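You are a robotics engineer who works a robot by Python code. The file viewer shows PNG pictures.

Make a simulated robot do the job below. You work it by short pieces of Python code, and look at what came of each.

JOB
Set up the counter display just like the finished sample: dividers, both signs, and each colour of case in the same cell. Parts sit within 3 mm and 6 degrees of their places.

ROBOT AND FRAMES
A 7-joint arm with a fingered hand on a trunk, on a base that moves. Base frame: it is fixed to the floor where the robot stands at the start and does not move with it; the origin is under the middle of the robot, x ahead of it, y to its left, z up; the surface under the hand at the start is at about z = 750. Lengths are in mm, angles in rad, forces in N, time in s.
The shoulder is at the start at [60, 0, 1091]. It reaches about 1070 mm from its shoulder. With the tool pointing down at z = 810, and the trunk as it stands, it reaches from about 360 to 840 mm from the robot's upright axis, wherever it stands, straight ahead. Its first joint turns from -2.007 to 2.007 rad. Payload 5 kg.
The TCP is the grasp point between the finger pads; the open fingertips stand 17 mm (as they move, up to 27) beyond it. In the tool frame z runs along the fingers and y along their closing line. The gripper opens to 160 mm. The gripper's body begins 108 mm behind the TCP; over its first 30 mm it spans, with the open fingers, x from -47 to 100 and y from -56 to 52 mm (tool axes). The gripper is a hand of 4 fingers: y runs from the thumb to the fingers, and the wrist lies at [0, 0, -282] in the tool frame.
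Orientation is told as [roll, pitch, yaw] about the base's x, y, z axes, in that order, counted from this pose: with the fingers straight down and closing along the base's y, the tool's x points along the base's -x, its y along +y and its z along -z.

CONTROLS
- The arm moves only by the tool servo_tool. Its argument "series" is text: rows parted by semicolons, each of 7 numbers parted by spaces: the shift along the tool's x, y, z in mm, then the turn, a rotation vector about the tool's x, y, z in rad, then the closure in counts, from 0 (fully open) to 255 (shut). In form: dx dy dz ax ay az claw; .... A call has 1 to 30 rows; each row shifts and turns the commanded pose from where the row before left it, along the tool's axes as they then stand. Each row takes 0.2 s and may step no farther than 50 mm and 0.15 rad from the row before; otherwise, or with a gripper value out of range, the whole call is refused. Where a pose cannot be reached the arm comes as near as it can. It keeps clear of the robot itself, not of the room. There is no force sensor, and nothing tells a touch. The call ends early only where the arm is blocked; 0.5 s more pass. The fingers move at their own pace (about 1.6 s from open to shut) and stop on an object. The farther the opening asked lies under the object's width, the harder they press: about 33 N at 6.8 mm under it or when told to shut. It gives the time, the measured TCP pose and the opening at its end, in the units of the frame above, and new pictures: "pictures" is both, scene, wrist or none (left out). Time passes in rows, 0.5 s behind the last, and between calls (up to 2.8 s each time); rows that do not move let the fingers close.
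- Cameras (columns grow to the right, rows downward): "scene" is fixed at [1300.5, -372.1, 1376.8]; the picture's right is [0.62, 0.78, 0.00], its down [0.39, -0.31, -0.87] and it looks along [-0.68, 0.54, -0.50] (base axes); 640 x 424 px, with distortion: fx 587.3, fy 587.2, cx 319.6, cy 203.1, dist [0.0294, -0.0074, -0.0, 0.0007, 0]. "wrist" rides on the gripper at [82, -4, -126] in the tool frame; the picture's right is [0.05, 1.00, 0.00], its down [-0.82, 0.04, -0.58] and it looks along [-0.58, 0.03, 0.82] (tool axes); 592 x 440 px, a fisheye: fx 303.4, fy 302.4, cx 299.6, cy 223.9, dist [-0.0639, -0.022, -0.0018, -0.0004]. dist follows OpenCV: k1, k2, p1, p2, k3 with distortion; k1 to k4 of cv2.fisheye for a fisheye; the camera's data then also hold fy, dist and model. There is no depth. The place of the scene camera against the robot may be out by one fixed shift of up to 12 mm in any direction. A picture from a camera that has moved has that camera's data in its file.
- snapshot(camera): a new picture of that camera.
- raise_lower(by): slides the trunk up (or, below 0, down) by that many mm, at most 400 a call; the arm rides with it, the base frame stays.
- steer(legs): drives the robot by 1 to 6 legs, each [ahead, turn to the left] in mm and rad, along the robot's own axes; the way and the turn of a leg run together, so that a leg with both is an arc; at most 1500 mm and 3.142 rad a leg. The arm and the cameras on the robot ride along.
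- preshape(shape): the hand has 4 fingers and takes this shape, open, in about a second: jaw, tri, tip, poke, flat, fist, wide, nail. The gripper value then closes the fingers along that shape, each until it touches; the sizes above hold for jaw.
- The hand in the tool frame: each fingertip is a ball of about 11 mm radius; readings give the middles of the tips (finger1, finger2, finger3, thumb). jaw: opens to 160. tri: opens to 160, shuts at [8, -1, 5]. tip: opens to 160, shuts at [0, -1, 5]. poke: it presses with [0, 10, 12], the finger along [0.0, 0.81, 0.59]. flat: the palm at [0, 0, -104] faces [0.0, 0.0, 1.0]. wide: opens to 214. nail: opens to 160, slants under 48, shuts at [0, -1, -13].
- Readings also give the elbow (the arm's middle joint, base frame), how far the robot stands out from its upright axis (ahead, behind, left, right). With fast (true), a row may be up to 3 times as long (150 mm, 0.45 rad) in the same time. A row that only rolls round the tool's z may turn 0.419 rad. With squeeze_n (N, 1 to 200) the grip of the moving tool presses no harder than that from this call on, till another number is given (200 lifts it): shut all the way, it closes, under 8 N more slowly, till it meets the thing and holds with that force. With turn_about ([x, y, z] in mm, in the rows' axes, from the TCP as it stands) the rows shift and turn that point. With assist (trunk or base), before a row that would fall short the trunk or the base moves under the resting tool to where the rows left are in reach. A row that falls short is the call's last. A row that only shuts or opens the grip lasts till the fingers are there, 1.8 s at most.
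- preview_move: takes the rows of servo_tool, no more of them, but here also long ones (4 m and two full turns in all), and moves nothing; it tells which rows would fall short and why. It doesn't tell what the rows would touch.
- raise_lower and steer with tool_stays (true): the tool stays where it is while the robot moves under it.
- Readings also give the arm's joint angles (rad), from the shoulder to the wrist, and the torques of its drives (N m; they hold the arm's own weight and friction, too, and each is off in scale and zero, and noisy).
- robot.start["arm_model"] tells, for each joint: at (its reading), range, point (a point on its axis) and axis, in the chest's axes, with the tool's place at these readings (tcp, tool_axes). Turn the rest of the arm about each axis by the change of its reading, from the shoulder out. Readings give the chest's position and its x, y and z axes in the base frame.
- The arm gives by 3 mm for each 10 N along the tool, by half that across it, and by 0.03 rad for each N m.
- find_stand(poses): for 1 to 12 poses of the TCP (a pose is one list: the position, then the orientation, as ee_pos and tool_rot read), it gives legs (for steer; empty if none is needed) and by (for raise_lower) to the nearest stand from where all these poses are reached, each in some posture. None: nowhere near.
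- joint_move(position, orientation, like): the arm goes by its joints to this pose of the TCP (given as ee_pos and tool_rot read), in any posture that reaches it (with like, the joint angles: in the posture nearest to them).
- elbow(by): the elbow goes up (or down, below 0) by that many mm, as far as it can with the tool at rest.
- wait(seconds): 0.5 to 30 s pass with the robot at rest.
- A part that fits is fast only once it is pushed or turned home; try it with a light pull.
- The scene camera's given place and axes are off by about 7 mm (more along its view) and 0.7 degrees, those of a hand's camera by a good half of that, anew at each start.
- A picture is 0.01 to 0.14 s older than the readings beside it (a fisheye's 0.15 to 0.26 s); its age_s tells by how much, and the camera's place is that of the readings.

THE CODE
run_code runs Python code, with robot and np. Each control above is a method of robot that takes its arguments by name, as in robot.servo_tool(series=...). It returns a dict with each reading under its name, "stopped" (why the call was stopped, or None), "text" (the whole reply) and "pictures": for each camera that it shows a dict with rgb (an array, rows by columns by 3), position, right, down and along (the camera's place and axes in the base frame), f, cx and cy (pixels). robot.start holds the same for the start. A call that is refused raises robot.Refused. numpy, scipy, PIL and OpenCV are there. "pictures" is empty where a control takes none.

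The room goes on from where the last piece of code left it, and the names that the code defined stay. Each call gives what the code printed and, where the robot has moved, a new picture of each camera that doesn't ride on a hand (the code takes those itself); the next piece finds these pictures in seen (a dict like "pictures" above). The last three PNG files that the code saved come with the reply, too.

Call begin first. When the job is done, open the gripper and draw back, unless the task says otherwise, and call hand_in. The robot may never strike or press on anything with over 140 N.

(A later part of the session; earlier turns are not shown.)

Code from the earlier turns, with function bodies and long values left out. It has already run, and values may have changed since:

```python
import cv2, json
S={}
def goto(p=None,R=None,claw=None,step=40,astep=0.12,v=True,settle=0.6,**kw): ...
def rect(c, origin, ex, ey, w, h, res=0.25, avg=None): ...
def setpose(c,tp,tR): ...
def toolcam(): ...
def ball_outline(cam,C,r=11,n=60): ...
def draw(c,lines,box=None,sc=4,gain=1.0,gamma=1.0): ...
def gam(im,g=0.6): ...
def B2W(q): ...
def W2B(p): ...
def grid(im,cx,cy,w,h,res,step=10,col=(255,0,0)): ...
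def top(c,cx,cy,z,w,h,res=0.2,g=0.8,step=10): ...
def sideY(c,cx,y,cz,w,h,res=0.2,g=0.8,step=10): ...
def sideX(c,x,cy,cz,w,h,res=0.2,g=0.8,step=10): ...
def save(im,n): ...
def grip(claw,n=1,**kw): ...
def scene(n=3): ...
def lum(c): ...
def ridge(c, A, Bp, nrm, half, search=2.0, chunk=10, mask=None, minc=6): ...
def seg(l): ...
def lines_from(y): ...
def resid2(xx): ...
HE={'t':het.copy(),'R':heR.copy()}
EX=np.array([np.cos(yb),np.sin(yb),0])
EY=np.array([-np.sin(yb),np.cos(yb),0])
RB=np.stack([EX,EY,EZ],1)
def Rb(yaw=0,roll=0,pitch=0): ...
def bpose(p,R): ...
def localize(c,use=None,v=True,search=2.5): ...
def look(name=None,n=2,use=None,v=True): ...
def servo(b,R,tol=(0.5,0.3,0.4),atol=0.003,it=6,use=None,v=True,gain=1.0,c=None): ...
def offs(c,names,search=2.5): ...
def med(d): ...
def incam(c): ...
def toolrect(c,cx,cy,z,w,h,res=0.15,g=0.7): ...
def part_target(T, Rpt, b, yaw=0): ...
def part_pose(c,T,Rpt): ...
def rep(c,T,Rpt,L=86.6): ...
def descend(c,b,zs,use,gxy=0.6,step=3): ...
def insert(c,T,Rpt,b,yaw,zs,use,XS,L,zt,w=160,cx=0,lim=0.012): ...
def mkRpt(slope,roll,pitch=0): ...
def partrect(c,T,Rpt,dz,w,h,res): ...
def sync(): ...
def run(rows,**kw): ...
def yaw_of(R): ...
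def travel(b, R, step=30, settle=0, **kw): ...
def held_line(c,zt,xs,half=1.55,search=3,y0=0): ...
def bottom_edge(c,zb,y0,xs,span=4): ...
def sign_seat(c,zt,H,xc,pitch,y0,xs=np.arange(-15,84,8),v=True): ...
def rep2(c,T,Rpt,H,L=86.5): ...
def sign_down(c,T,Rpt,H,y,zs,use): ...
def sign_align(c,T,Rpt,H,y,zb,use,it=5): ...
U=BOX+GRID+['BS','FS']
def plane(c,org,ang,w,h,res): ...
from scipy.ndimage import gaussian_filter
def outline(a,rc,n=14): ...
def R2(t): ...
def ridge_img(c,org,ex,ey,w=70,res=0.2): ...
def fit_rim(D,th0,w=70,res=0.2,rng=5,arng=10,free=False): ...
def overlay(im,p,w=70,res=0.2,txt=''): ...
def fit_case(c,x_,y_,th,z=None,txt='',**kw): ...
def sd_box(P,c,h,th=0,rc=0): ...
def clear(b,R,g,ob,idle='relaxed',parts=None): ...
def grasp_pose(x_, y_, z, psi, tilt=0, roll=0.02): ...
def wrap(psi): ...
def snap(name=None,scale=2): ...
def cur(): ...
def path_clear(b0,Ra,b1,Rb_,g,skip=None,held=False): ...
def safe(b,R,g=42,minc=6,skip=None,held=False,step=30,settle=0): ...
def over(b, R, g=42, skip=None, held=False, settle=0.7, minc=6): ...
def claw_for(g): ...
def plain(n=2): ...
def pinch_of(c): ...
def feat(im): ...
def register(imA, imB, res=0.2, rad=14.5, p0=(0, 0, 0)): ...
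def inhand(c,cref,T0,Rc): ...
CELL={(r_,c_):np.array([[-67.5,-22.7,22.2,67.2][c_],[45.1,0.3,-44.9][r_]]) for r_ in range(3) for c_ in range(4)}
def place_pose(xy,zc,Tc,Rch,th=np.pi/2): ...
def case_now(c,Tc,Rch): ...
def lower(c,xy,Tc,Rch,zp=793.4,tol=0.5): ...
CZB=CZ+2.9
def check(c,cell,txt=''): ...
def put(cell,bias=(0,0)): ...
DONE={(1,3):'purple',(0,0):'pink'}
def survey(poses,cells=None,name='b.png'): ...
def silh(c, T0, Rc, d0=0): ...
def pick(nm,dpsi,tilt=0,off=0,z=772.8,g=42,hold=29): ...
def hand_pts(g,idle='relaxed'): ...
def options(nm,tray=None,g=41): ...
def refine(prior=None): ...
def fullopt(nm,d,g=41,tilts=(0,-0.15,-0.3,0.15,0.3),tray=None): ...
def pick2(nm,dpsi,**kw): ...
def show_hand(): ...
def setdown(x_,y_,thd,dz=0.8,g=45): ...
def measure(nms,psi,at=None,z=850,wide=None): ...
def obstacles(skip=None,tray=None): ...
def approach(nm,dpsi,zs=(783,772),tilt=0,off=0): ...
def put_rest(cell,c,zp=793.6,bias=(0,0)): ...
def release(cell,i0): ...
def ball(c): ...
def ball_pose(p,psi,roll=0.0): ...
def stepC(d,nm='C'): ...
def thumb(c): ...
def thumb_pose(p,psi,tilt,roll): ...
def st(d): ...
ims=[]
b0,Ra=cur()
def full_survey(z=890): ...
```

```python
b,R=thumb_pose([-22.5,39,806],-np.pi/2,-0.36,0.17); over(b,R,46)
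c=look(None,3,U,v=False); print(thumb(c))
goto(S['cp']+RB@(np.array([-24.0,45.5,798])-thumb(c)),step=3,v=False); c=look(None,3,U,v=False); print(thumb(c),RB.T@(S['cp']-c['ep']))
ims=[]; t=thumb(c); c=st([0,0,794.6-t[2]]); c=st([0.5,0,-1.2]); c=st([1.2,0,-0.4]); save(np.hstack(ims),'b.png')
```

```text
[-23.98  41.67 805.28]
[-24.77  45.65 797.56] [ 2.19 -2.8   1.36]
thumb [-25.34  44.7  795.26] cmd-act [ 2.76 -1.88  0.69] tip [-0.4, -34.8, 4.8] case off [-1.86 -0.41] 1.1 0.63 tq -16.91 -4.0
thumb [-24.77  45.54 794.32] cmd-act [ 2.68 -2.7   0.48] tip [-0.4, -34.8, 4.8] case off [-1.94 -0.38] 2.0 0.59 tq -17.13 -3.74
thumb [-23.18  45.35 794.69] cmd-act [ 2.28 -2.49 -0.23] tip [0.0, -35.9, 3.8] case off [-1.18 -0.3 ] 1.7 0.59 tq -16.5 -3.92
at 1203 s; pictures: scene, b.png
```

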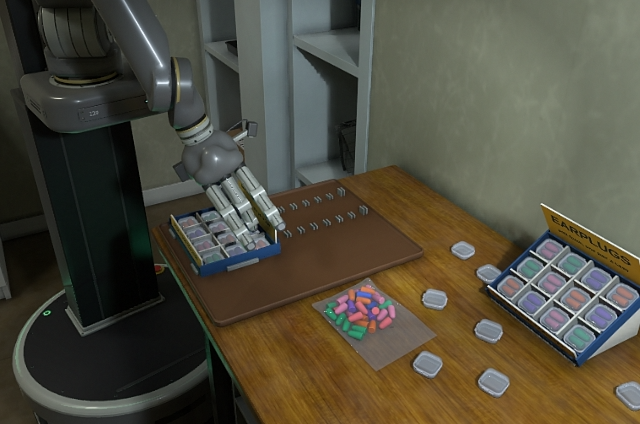

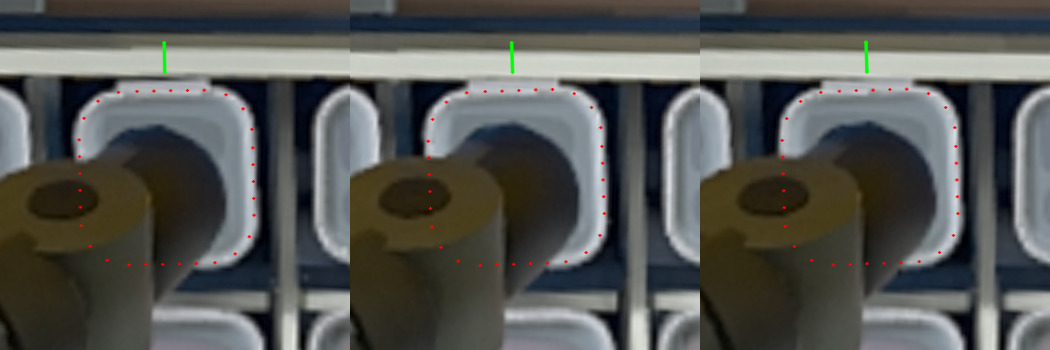

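```python
ims=[]; c=st([1.1,0,0]); c=st([0,0,4]); save(np.hstack(ims),'b.png')
```

```text
thumb [-22.65  44.83 794.52] cmd-act [ 2.85 -1.99 -0.09] tip [0.6, -35.1, 3.4] case off [-0.23 -0.49] -0.1 0.61 tq -17.03 -3.9
thumb [-21.89  45.56 796.07] cmd-act [ 2.11 -2.72  2.29] tip [-0.2, -36.3, 4.4] case off [-1.26 -0.14] 2.2 0.57 tq -17.2 -3.9
at 1205 s; pictures: scene, b.png
```

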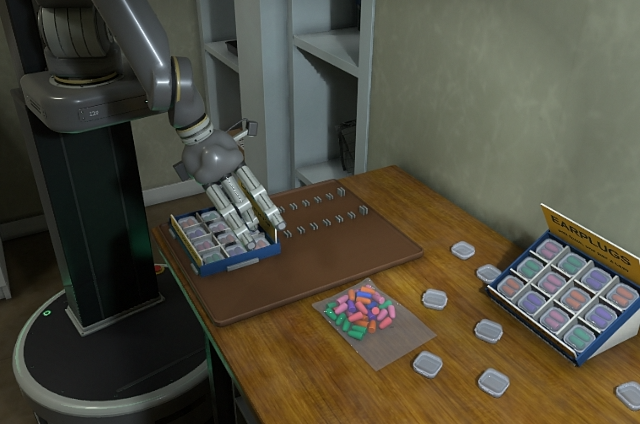

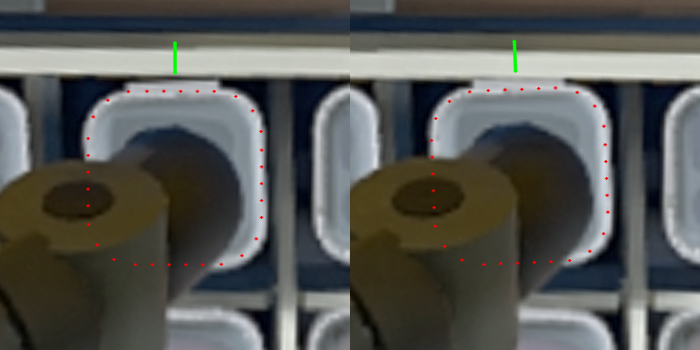

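```python
goto(S['cp']+[0,0,15],step=5,v=False,settle=0)
b0,Ra=cur(); safe([b0[0],b0[1]-10,905],Ra,46,2,step=15); safe([b0[0],0,905],Rb(-np.pi/2),46)
safe([0,0,905],Rb(0),46); safe([0,0,905],Rb(np.radians(88)),46)
safe([0,-30,885],Rb(np.radians(88)),46,settle=0.8); cA=look(None,5,U); print(W2B(cA['position']))
safe([0,95,885],Rb(np.radians(88)),46,minc=6,settle=0.8); cB=look(None,5,U); print(W2B(cB['position']))
save(np.vstack([top(cA,0,40,CZB+3,200,70,0.14),top(cB,0,40,CZB+3,200,70,0.14)]),'a.png')
```

```text
loc [ -1.64 -26.94 883.47] ang mrad [   6.5    2.3 1534.2] sig [0.15 0.12 0.19] mad 0.43 {'left': 7, 'right': 4, 'frontin': 19, 'LF': 16, 'LB': 11, 'SL': 8, 'SM': 8, 'SR': 11, 'BS': 15, 'FS': 20} d [-0.25 -0.81  0.09]
[  -0.4 -115.1 1015.9]
loc [ -0.64  97.44 884.23] ang mrad [   4.     1.6 1536.1] sig [0.15 0.1  0.2 ] mad 0.2 {'left': 10, 'right': 9, 'backout': 4, 'LF': 12, 'LB': 20, 'SL': 7, 'SM': 6, 'SR': 10, 'BS': 16} d [ 0.73 -0.14  0.29]
[   0.68    9.61 1016.87]
at 1219 s; pictures: scene, a.png
```

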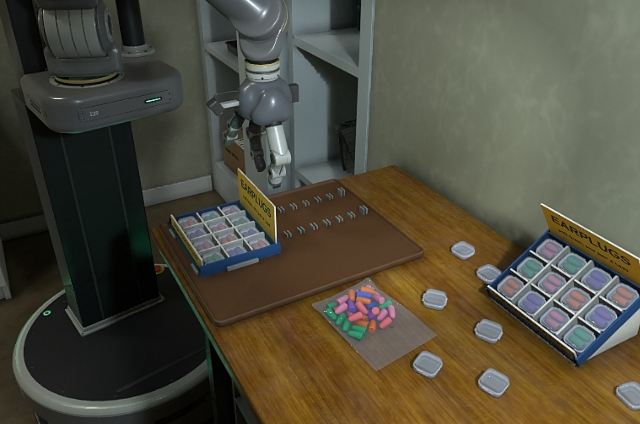

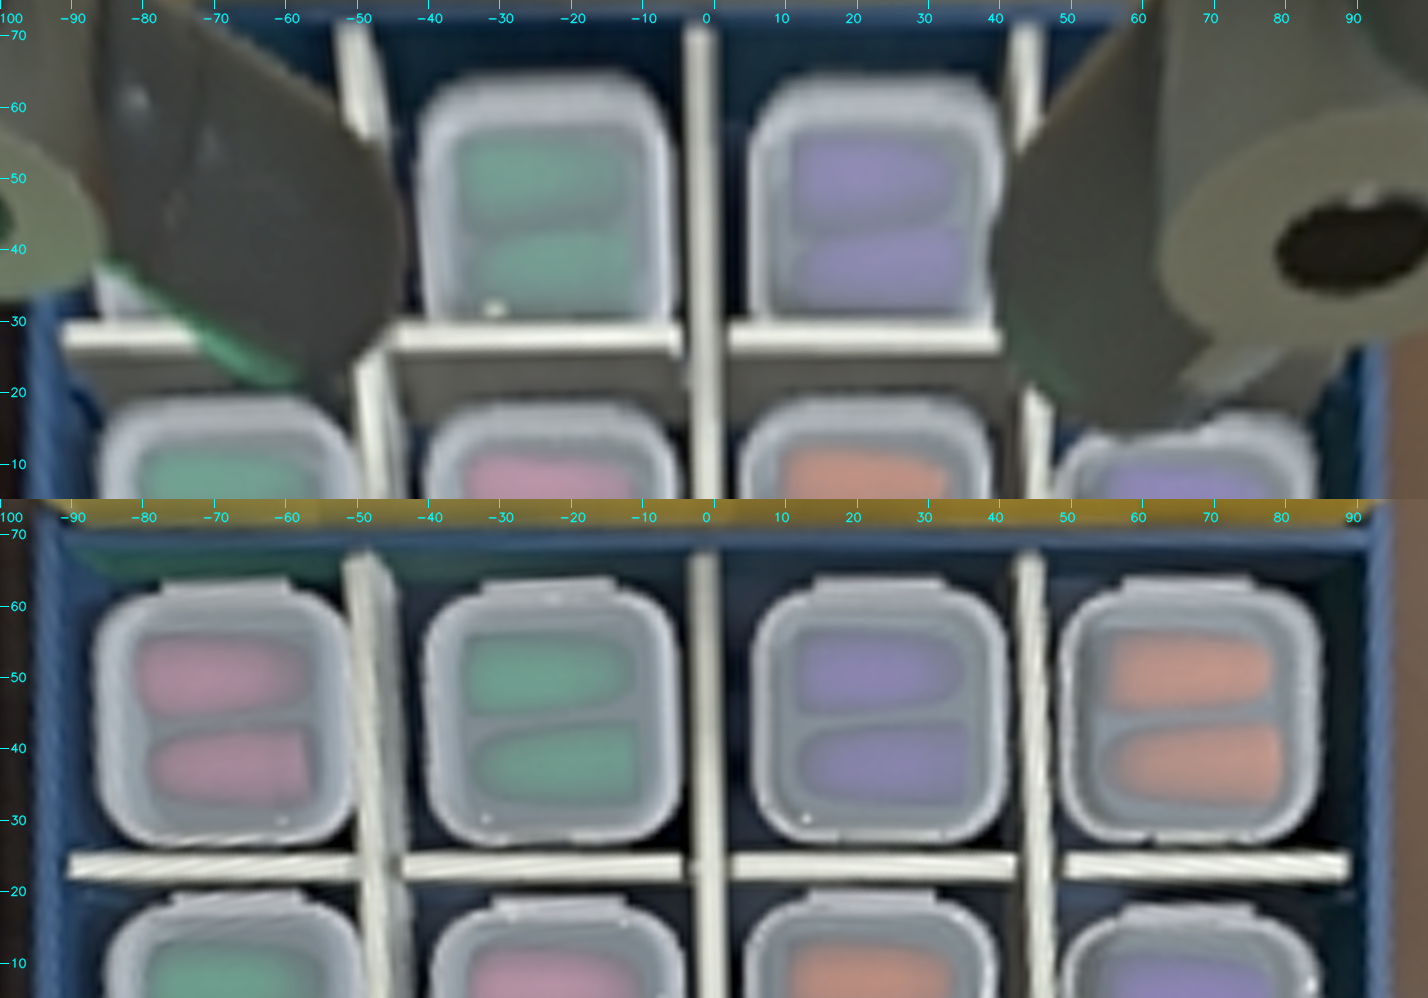

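```python
grip(claw_for(110))
VV=[]
for b,psi in (([0,95,885],88),([0,20,880],88),([0,-50,875],88),([-10,0,885],0),([-70,0,880],0),([70,0,885],0)):
    b0,Ra=cur(); safe(b,Rb(np.radians(psi)),46,settle=0.8); c=look(None,5,U,v=False); VV.append(c); print(W2B(c['position']).round(1),c['sig'])
save(np.vstack([np.hstack([top(c,0,0,CZB,200,160,0.4,0.8,20) for c in VV[i:i+3]]) for i in (0,3)]),'a.png')
```

```text
[   0.7    9.6 1016.8] [0.15 0.1  0.2 ]
[  -0.9  -67.  1011. ] [0.13 0.1  0.13]
[   0.1 -134.8 1005.7] [0.15 0.13 0.21]
[ -98.2   -2.8 1017. ] [0.12 0.11 0.15]
[-160.    -1.9 1012.5] [0.22 0.12 0.19]
[ -17.5   -2.2 1018.6] [0.14 0.12 0.19]
at 1234 s; pictures: scene, a.png
```

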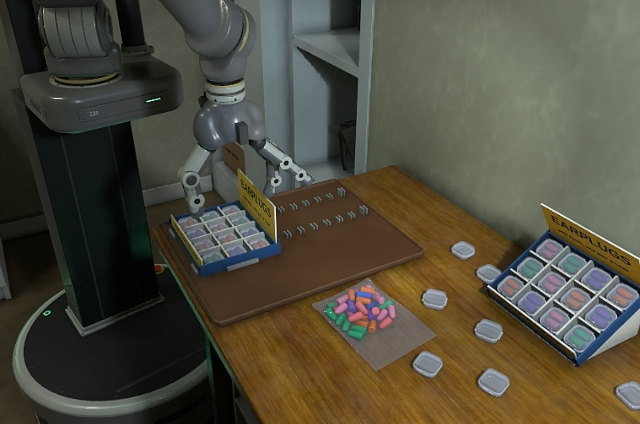

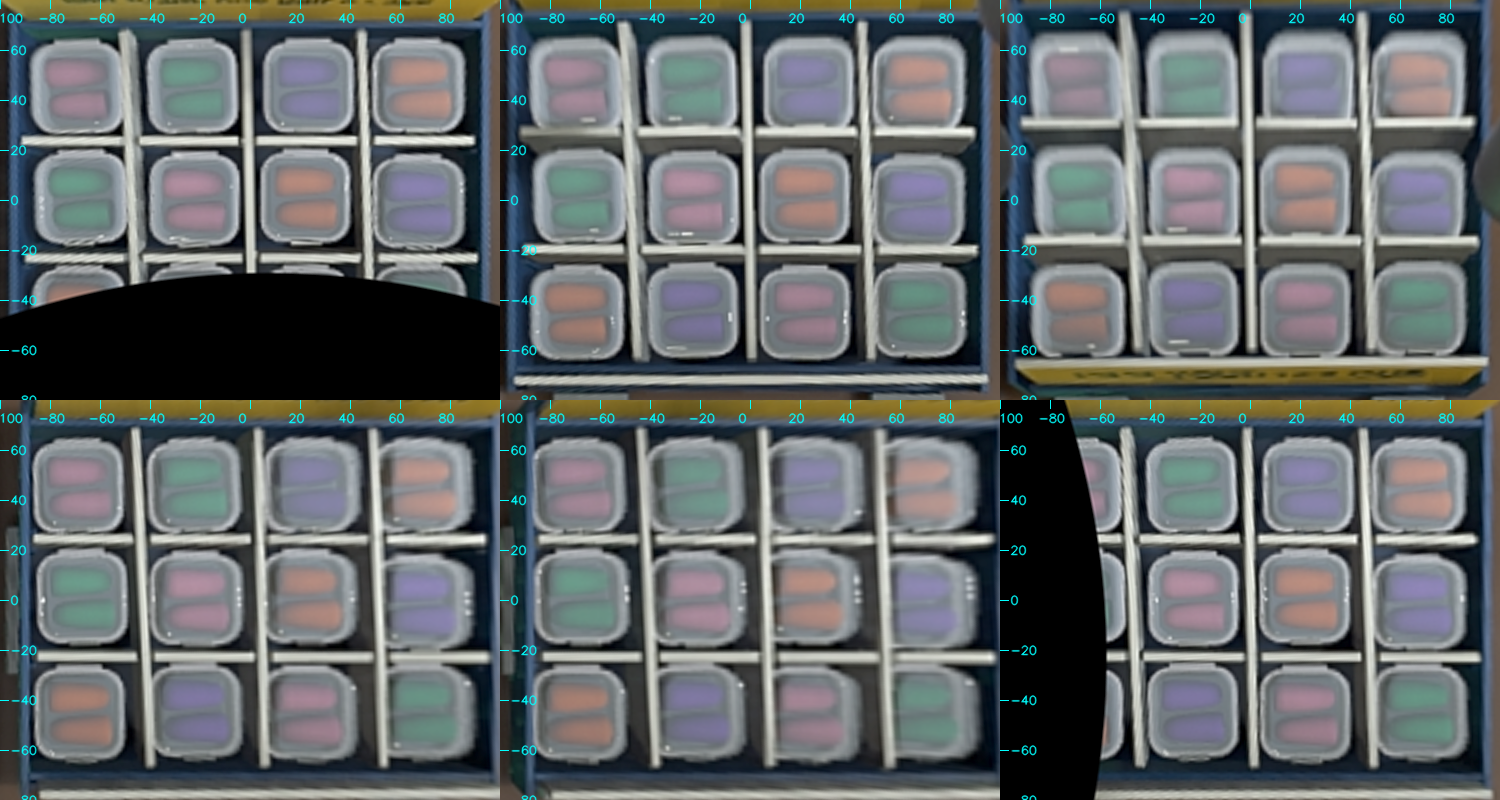

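```python
print(S['r']['fingertips'])
goto(S['cp']+[0,0,20],v=False)
def chroma(c,x_,y_,z,w=30):
    im=rect(c,B2W([x_,y_,z]),EX,EY,w,w,0.25).astype(np.float32); g=im/(im.mean(2,keepdims=True)+5); 
    f=np.linalg.norm(g-g.mean(2,keepdims=True),axis=2); f=gaussian_filter(f,2)-gaussian_filter(f,10); f=f[12:-12,12:-12]; return (f-f.mean())/(f.std()+1e-9),im.min()>3
for row in range(3):
    out=[]
    for col in range(4):
        x_,y_=CELL[row,col]; res=[]
        for i,j in ((0,1),(0,2),(1,2),(3,5),(4,5),(3,4)):
            zs=np.arange(762,778,0.25); sc=[]
            for z in zs:
                (a,o1),(b,o2)=chroma(VV[i],x_,y_,z),chroma(VV[j],x_,y_,z); sc.append((a*b).mean() if o1 and o2 else -1)
            k=int(np.argmax(sc)); res.append(zs[k] if sc[k]>0.6 else np.nan)
        out.append(res); print((row,col),np.round(res,1),round(np.nanmedian(res),1))
for c in VV: print(med(offs(c,U,6)))
```

```text
[[30.4, 124.9, -14.0], [-1.1, 65.2, 6.4], [-30.2, 125.2, -15.5], [0.2, -67.6, 4.2]]
(0, 0) [773.  773.5 773.    nan   nan 771. ] 773.0
(0, 1) [772.5 773.  773.  775.2 773.  770. ] 773.0
(0, 2) [771.5 772.2 772.8 773.5 772.2 772. ] 772.2
(0, 3) [771.  772.  772.5 772.8 772.5 772.5] 772.5
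(1, 0) [771.2 772.5 772.8   nan   nan 768.8] 771.9
(1, 1) [771.  771.8 772.5 775.  772.2 768.8] 772.0
(1, 2) [770.2 771.5 772.8 773.8 772.  771.5] 771.8
(1, 3) [769.2 771.  772.5 772.8 771.5 771.8] 771.6
(2, 0) [  nan   nan 772.    nan   nan 768.5] 770.2
(2, 1) [  nan   nan 772.  774.2 772.  769.2] 772.0
(2, 2) [  nan   nan 772.2 772.5 771.5 771.5] 771.9
(2, 3) [  nan   nan 772.5 772.2 771.5 772.2] 772.2
{'left': -0.15, 'right': 0.0, 'backin': None, 'backout': None, 'frontin': None, 'LF': 0.1, 'LB': 0.0, 'SL': -0.2, 'SM': 0.5, 'SR': 0.15, 'BS': -0.1, 'FS': None}
{'left': -0.8, 'right': -0.1, 'backin': -0.2, 'backout': None, 'frontin': -4.2, 'LF': -0.05, 'LB': -0.05, 'SL': 0.5, 'SM': 0.1, 'SR': 0.4, 'BS': 0.0, 'FS': -0.1}
{'left': -0.4, 'right': -0.1, 'backin': -0.2, 'backout': None, 'frontin': -0.6, 'LF': 0.05, 'LB': -0.05, 'SL': 1.3, 'SM': 0.5, 'SR': 0.3, 'BS': -0.4, 'FS': 0.2}
{'left': -0.1, 'right': 0.25, 'backin': None, 'backout': None, 'frontin': -6.4, 'LF': 0.0, 'LB': 0.0, 'SL': 0.1, 'SM': 1.0, 'SR': 0.85, 'BS': -0.3, 'FS': 0.1}
{'left': -1.1, 'right': 0.05, 'backin': None, 'backout': None, 'frontin': -6.45, 'LF': 0.2, 'LB': -0.1, 'SL': -1.2, 'SM': 0.0, 'SR': -0.45, 'BS': 0.0, 'FS': 0.0}
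{'left': None, 'right': -0.1, 'backin': None, 'backout': None, 'frontin': None, 'LF': 0.1, 'LB': 0.1, 'SL': -1.85, 'SM': 0.2, 'SR': 0.2, 'BS': 0.25, 'FS': -0.1}
at 1235 s; pictures: scene
```

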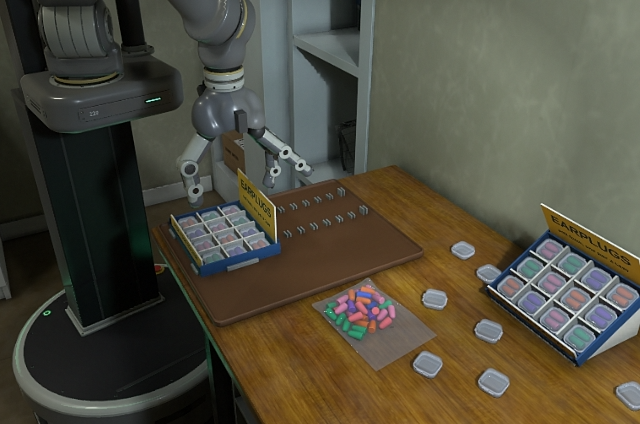

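```python
grip(claw_for(46))
SV=full_survey(z=895)
rows=[top(VV[0],0,71.5,855.7,200,24,0.14),top(VV[2],0,71.5,855.7,200,24,0.14),top(VV[1],0,-71.4,790.6,200,24,0.14),top(VV[2],0,-71.4,790.6,200,24,0.14),top(VV[3],0,-71.4,790.6,200,24,0.14)]
save(np.vstack(rows),'c.png')
```

```text
camera [ -76.    1. 1028.] sig [0.15 0.11 0.17]
  landed (0, 0) off [-1.54  0.56] turn 1.3 score 0.89
  landed (1, 0) off [0.02 1.29] turn 1.1 score 0.94
  landed (2, 0) off [-0.96 -0.11] turn 1.2 score 0.93
camera [ -31.    2. 1028.] sig [0.16 0.12 0.18]
  landed (0, 1) off [-0.82  0.73] turn 1.9 score 0.91
  landed (1, 1) off [-0.1   0.41] turn 0.4 score 0.93
  landed (2, 1) off [0.02 0.41] turn 1.4 score 0.85
camera [  15.    2. 1028.] sig [0.17 0.13 0.22]
  landed (0, 2) off [-0.58  0.76] turn 0.2 score 0.9
  landed (1, 2) off [-1.69  1.35] turn -0.4 score 0.93
  landed (2, 2) off [-1.44 -0.22] turn 1.2 score 0.92
camera [  58.    0. 1026.] sig [0.16 0.15 0.27]
  landed (0, 3) off [-0.76  0.75] turn 0.0 score 0.92
  landed (1, 3) off [-0.74 -0.77] turn -0.4 score 0.9
  landed (2, 3) off [0.06 0.51] turn 1.6 score 0.87
at 1244 s; pictures: scene, b.png, a.png, c.png
```

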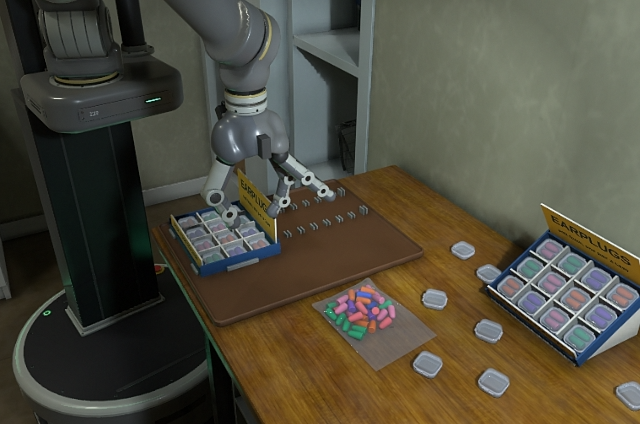

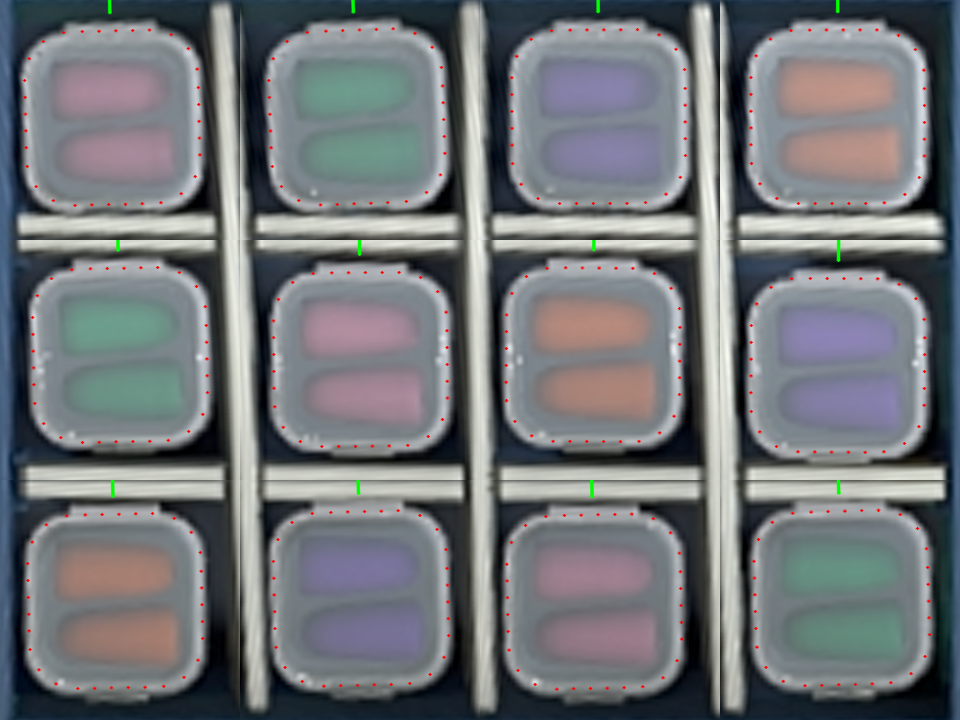

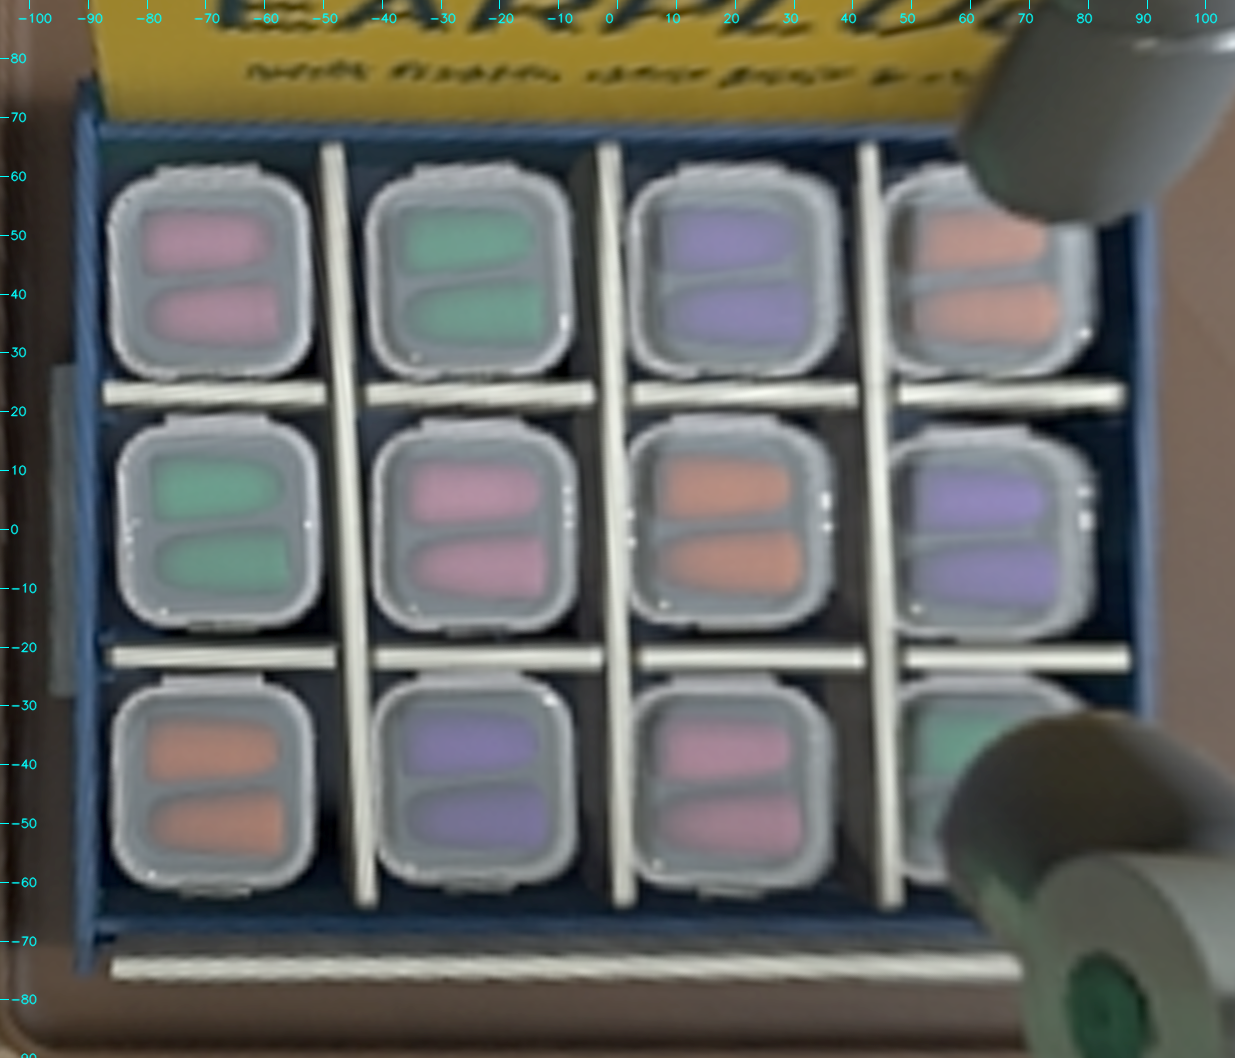

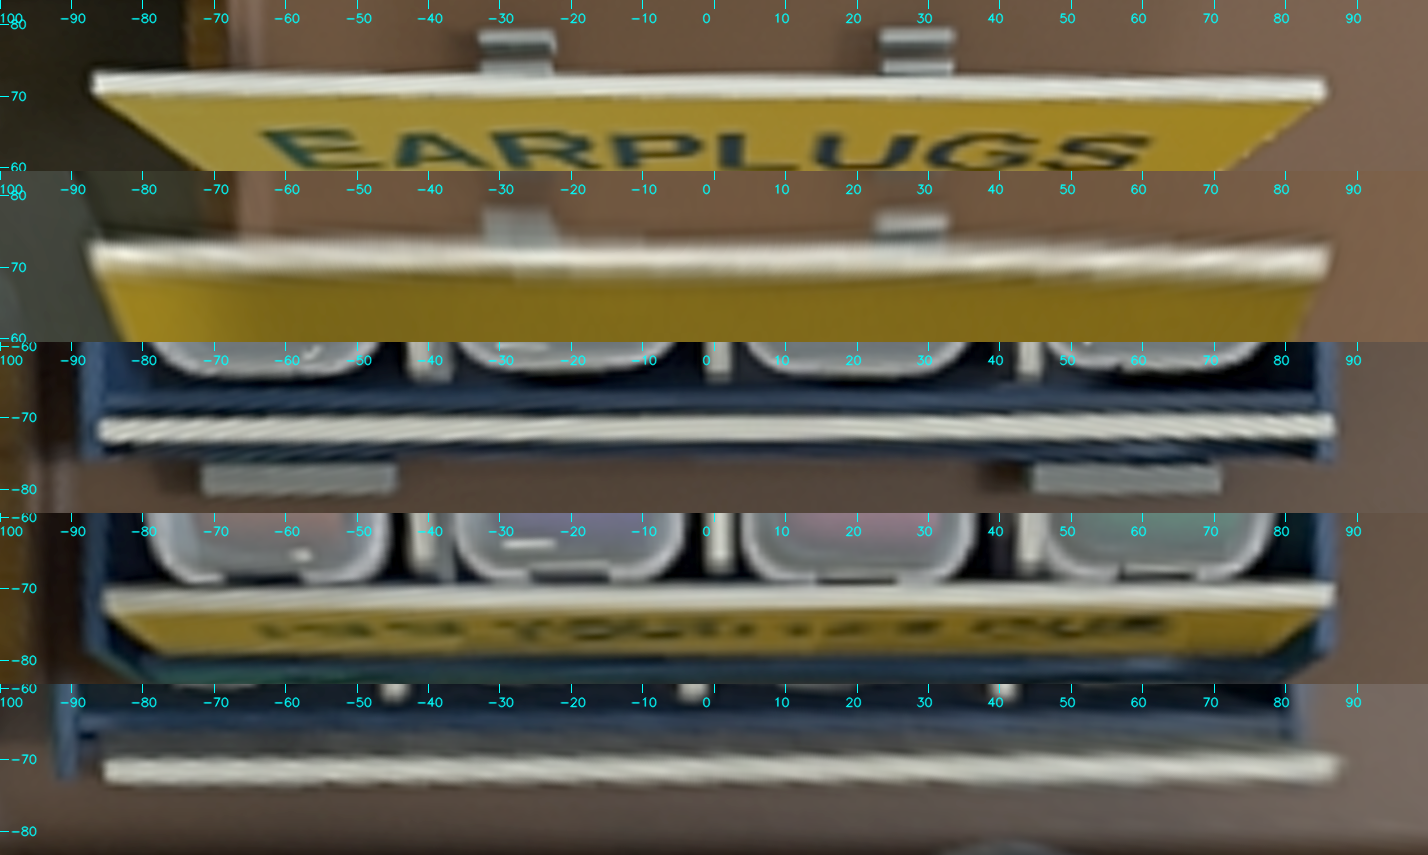

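```python
ims=[]
for cam in ((-45.5,-22),(44.3,23)):
    R=Rb(np.radians(88)); b=np.r_[cam,890]-(RB.T@R@HE['t'])*[1,1,0]-np.array([0,5,0])*0
    safe(b,R,46,settle=0.8); c=look(None,5,U,v=False); print(W2B(c['position']).round(1)); VV.append(c)
    ims.append(top(c,0,10,780.5,200,130,0.15,0.55))
    print({k:v for k,v in med(offs(c,U,6)).items()})
    for cell in DONE:
        if abs(CELL[cell][0]-cam[0])<30 and CELL[cell][1]>cam[1]-25: check(c,cell)
save(ims[0],'a.png'); save(ims[1],'b.png')
```

```text
[ -47.4  -20.  1021.2]
{'left': -0.4, 'right': 0.1, 'backin': None, 'backout': -0.1, 'frontin': -5.6, 'LF': 0.1, 'LB': 0.0, 'SL': -0.05, 'SM': 0.2, 'SR': 1.1, 'BS': -0.25, 'FS': None}
  landed (0, 0) off [-1.49  0.52] turn 1.9 score 0.8
  landed (2, 0) off [-1.   -0.64] turn 2.3 score 0.59
  landed (0, 1) off [-0.45  0.96] turn 2.3 score 0.83
  landed (1, 0) off [-0.04  1.19] turn 1.3 score 0.93
  landed (2, 1) off [0.31 0.67] turn 2.0 score 0.53
  landed (1, 1) off [0.22 0.52] turn -0.2 score 0.94
[  43.4   26.5 1020.2]
{'left': -0.2, 'right': 1.45, 'backin': -1.8, 'backout': 1.35, 'frontin': None, 'LF': 0.1, 'LB': 0.0, 'SL': -0.9, 'SM': 0.0, 'SR': -0.2, 'BS': -0.2, 'FS': None}
  landed (1, 3) off [-0.39 -0.9 ] turn -0.8 score 0.67
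  landed (0, 3) off [-0.48  0.36] turn 0.4 score 0.97
  landed (1, 2) off [-0.25  0.75] turn -1.2 score 0.56
  landed (0, 2) off [0.44 0.4 ] turn 0.5 score 0.84
at 1250 s; pictures: scene, a.png, b.png
```

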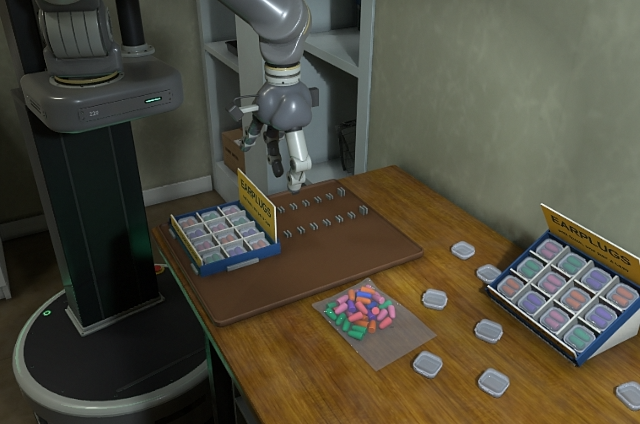

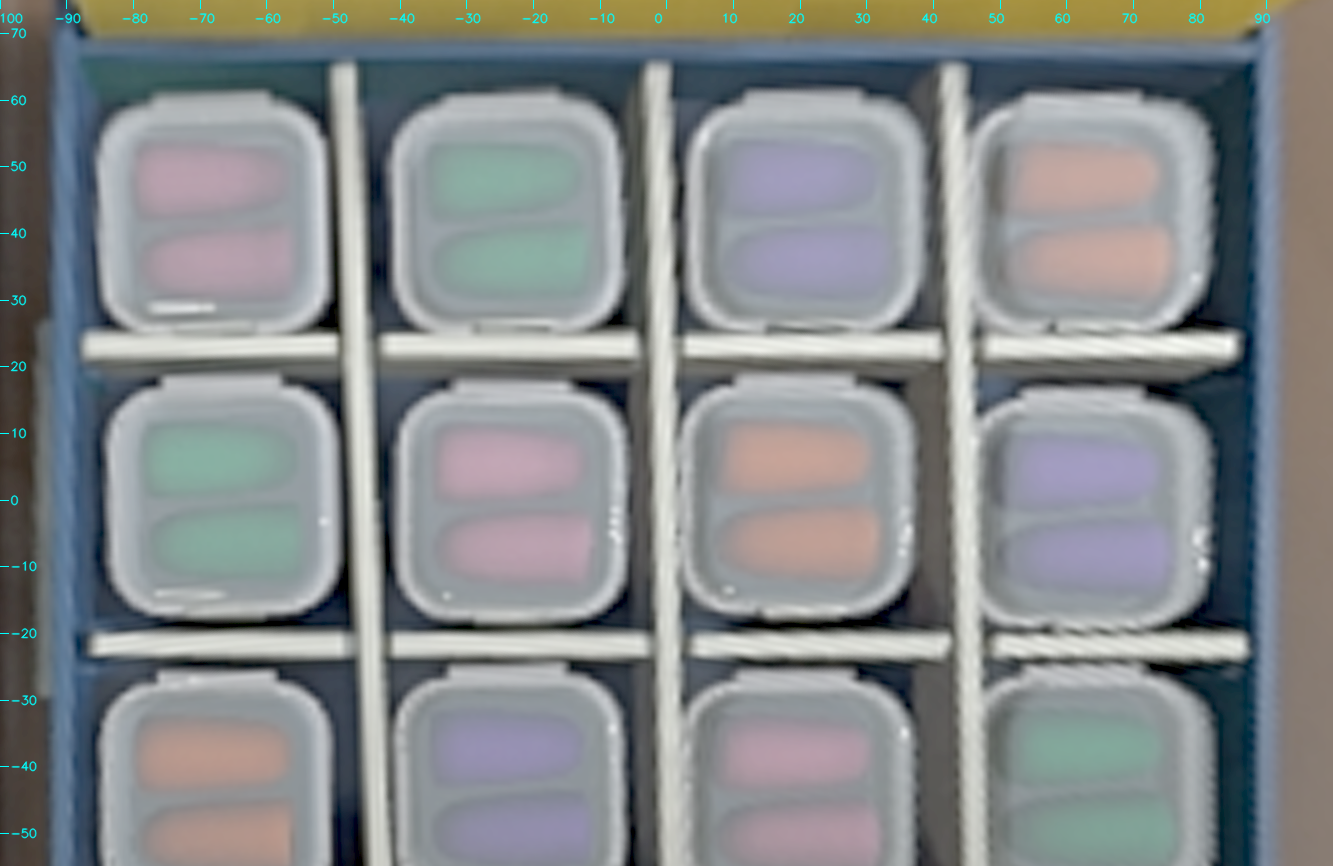

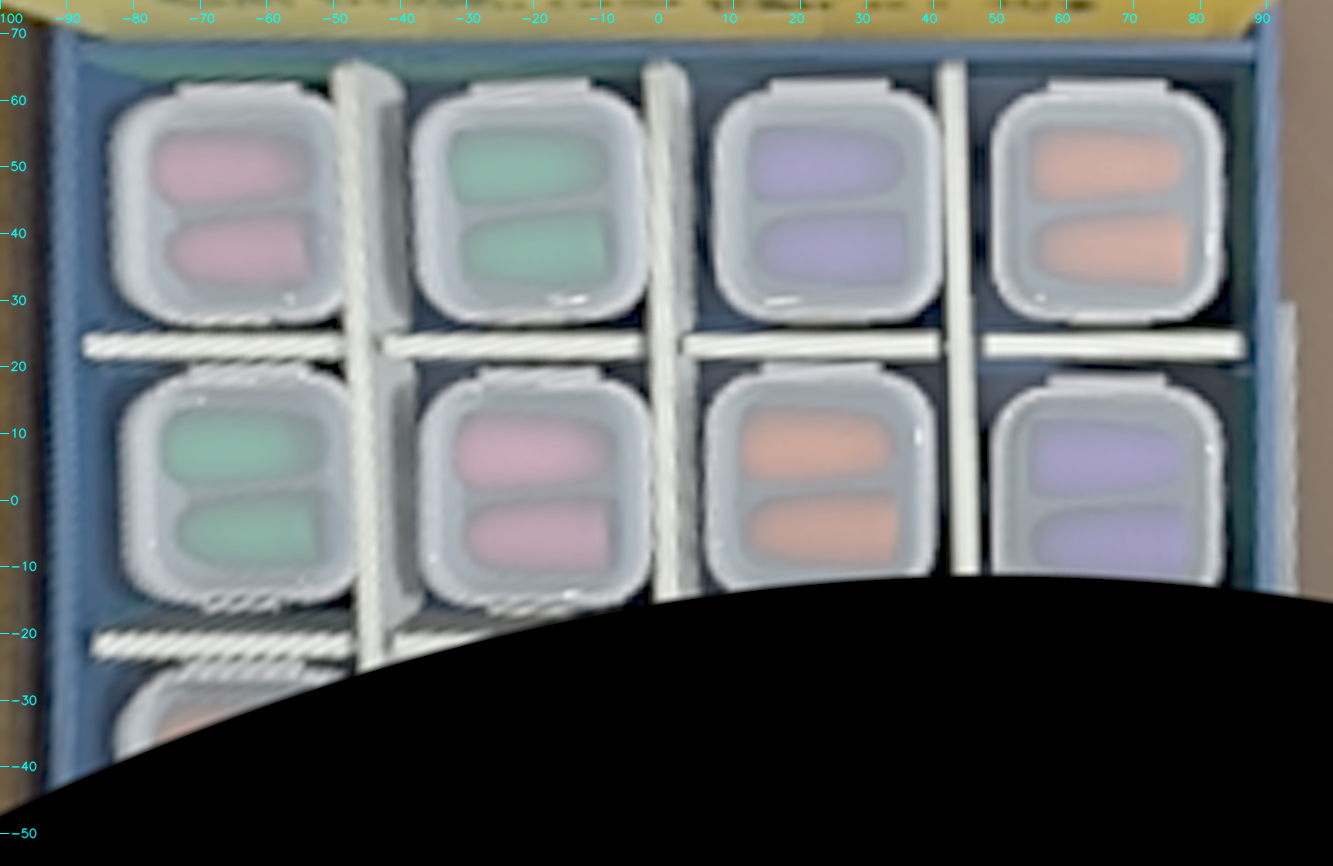

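```python
b0,Ra=cur(); safe([b0[0],b0[1],980],Ra,46,step=25)
safe([40,150,1010],Rb(0),46,settle=0.6)
r=grip(0,squeeze_n=200); print(r['opening'],r['ee_pos']); robot.wait(seconds=3)
s_=scene(5); s0=robot.start['pictures']['scene']['rgb']
save(np.vstack([cv2.resize(x[150:424,130:640],None,fx=2.4,fy=2.4,interpolation=cv2.INTER_CUBIC) for x in (s0,s_['rgb'])]),'a.png')
save(np.hstack([cv2.resize(s_['rgb'][150:290,155:305],None,fx=5,fy=5,interpolation=cv2.INTER_CUBIC),cv2.resize(s_['rgb'][195:370,480:640],None,fx=4,fy=4,interpolation=cv2.INTER_CUBIC)]),'b.png')
```

```text
160.0 [528.5, 214.2, 1009.1]
at 1260 s; pictures: scene, a.png, b.png
```

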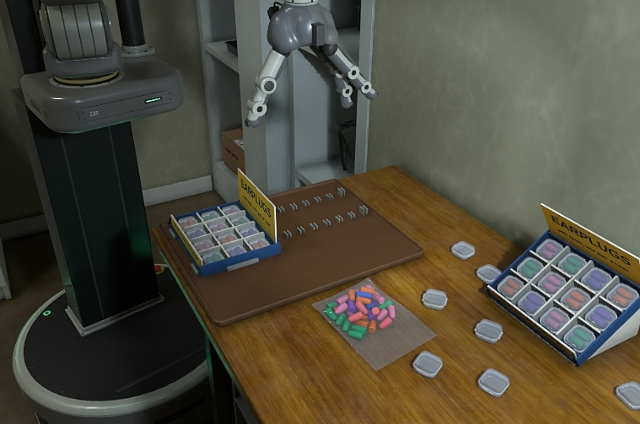

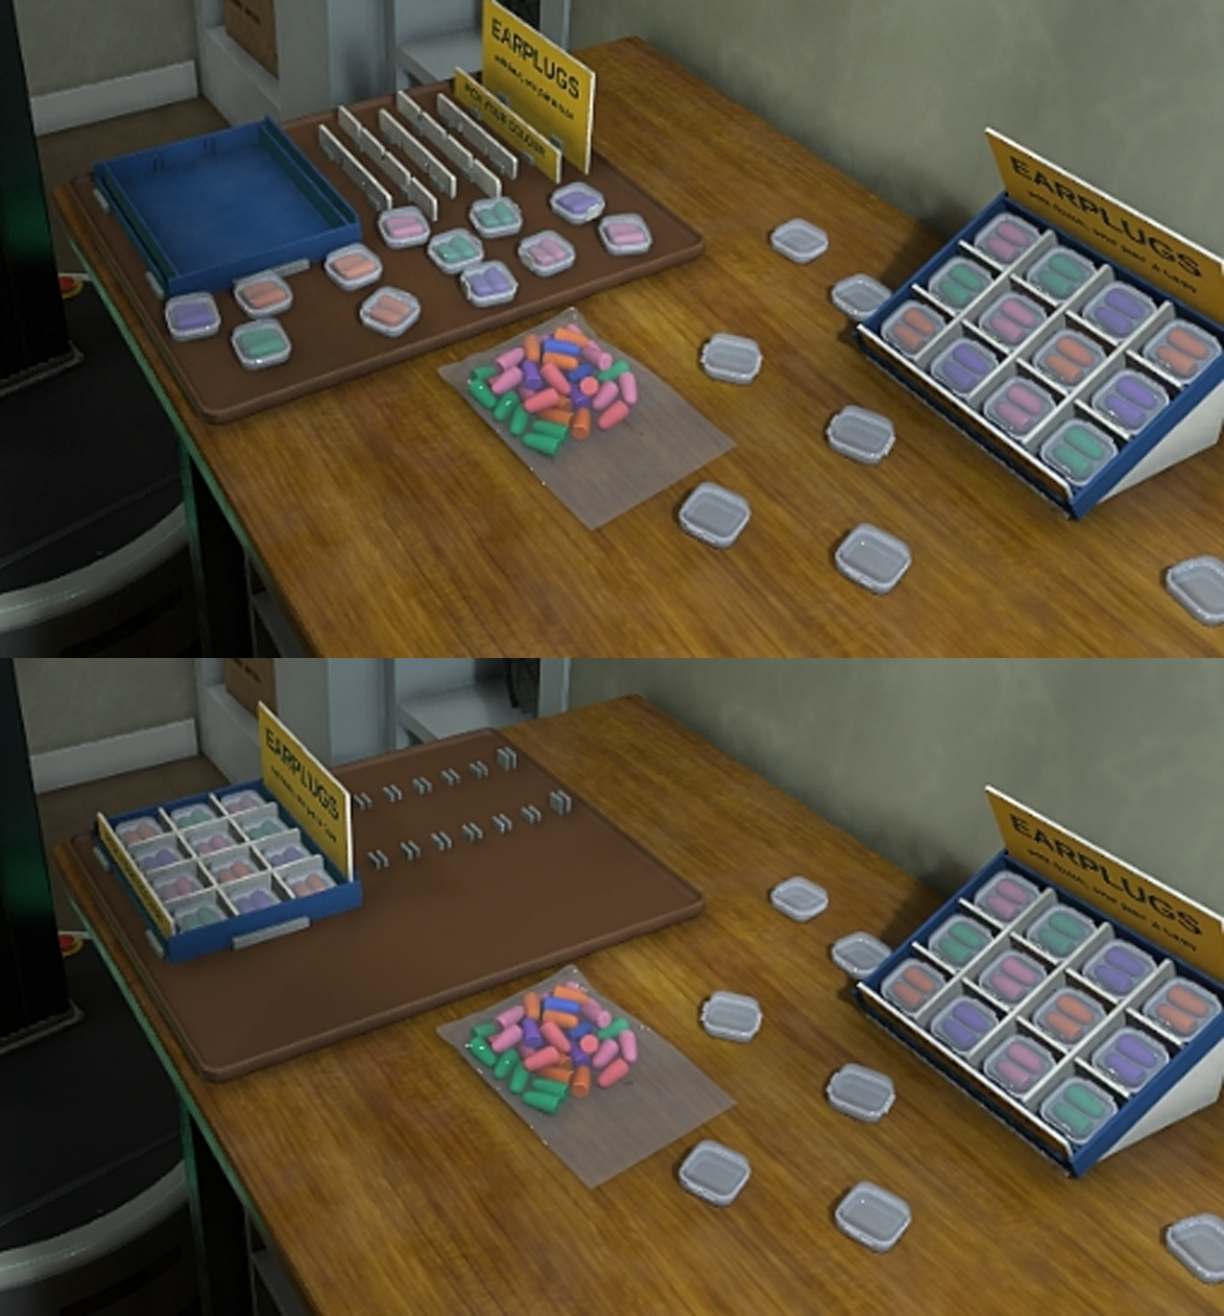

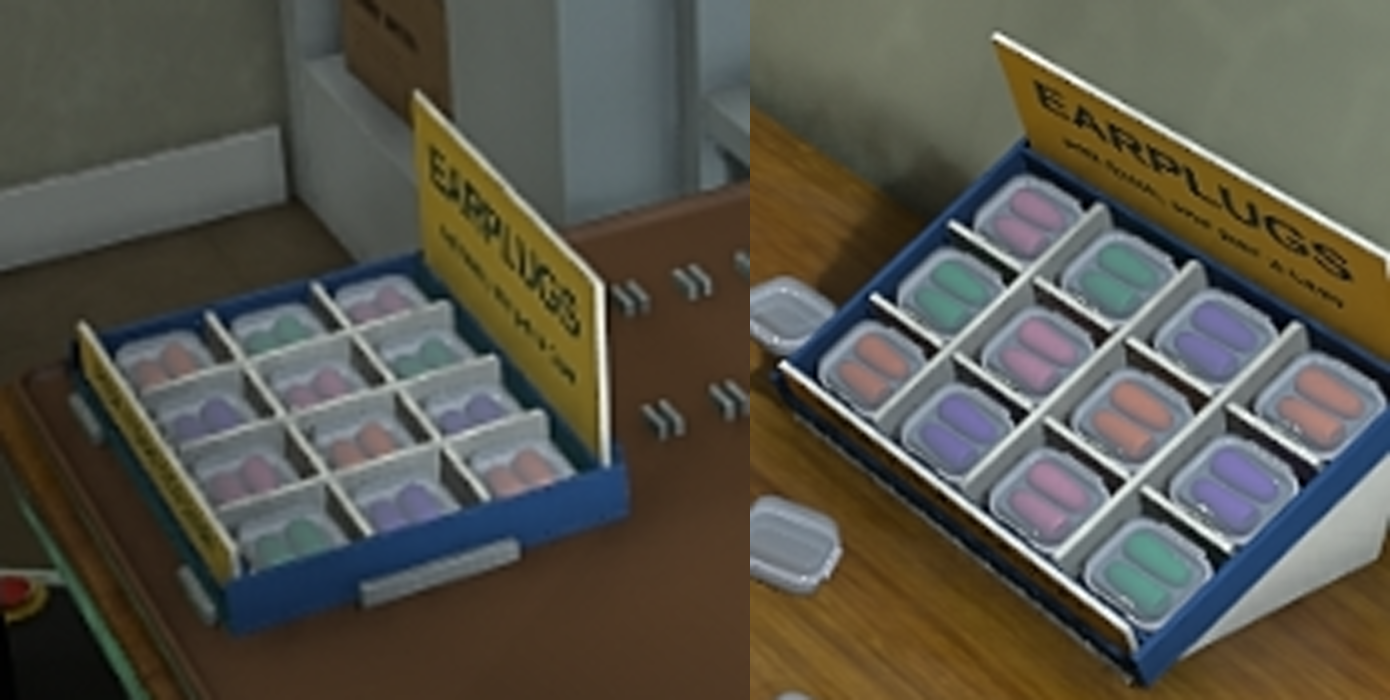

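Request:
hand_in()

```text
Handed in.
```

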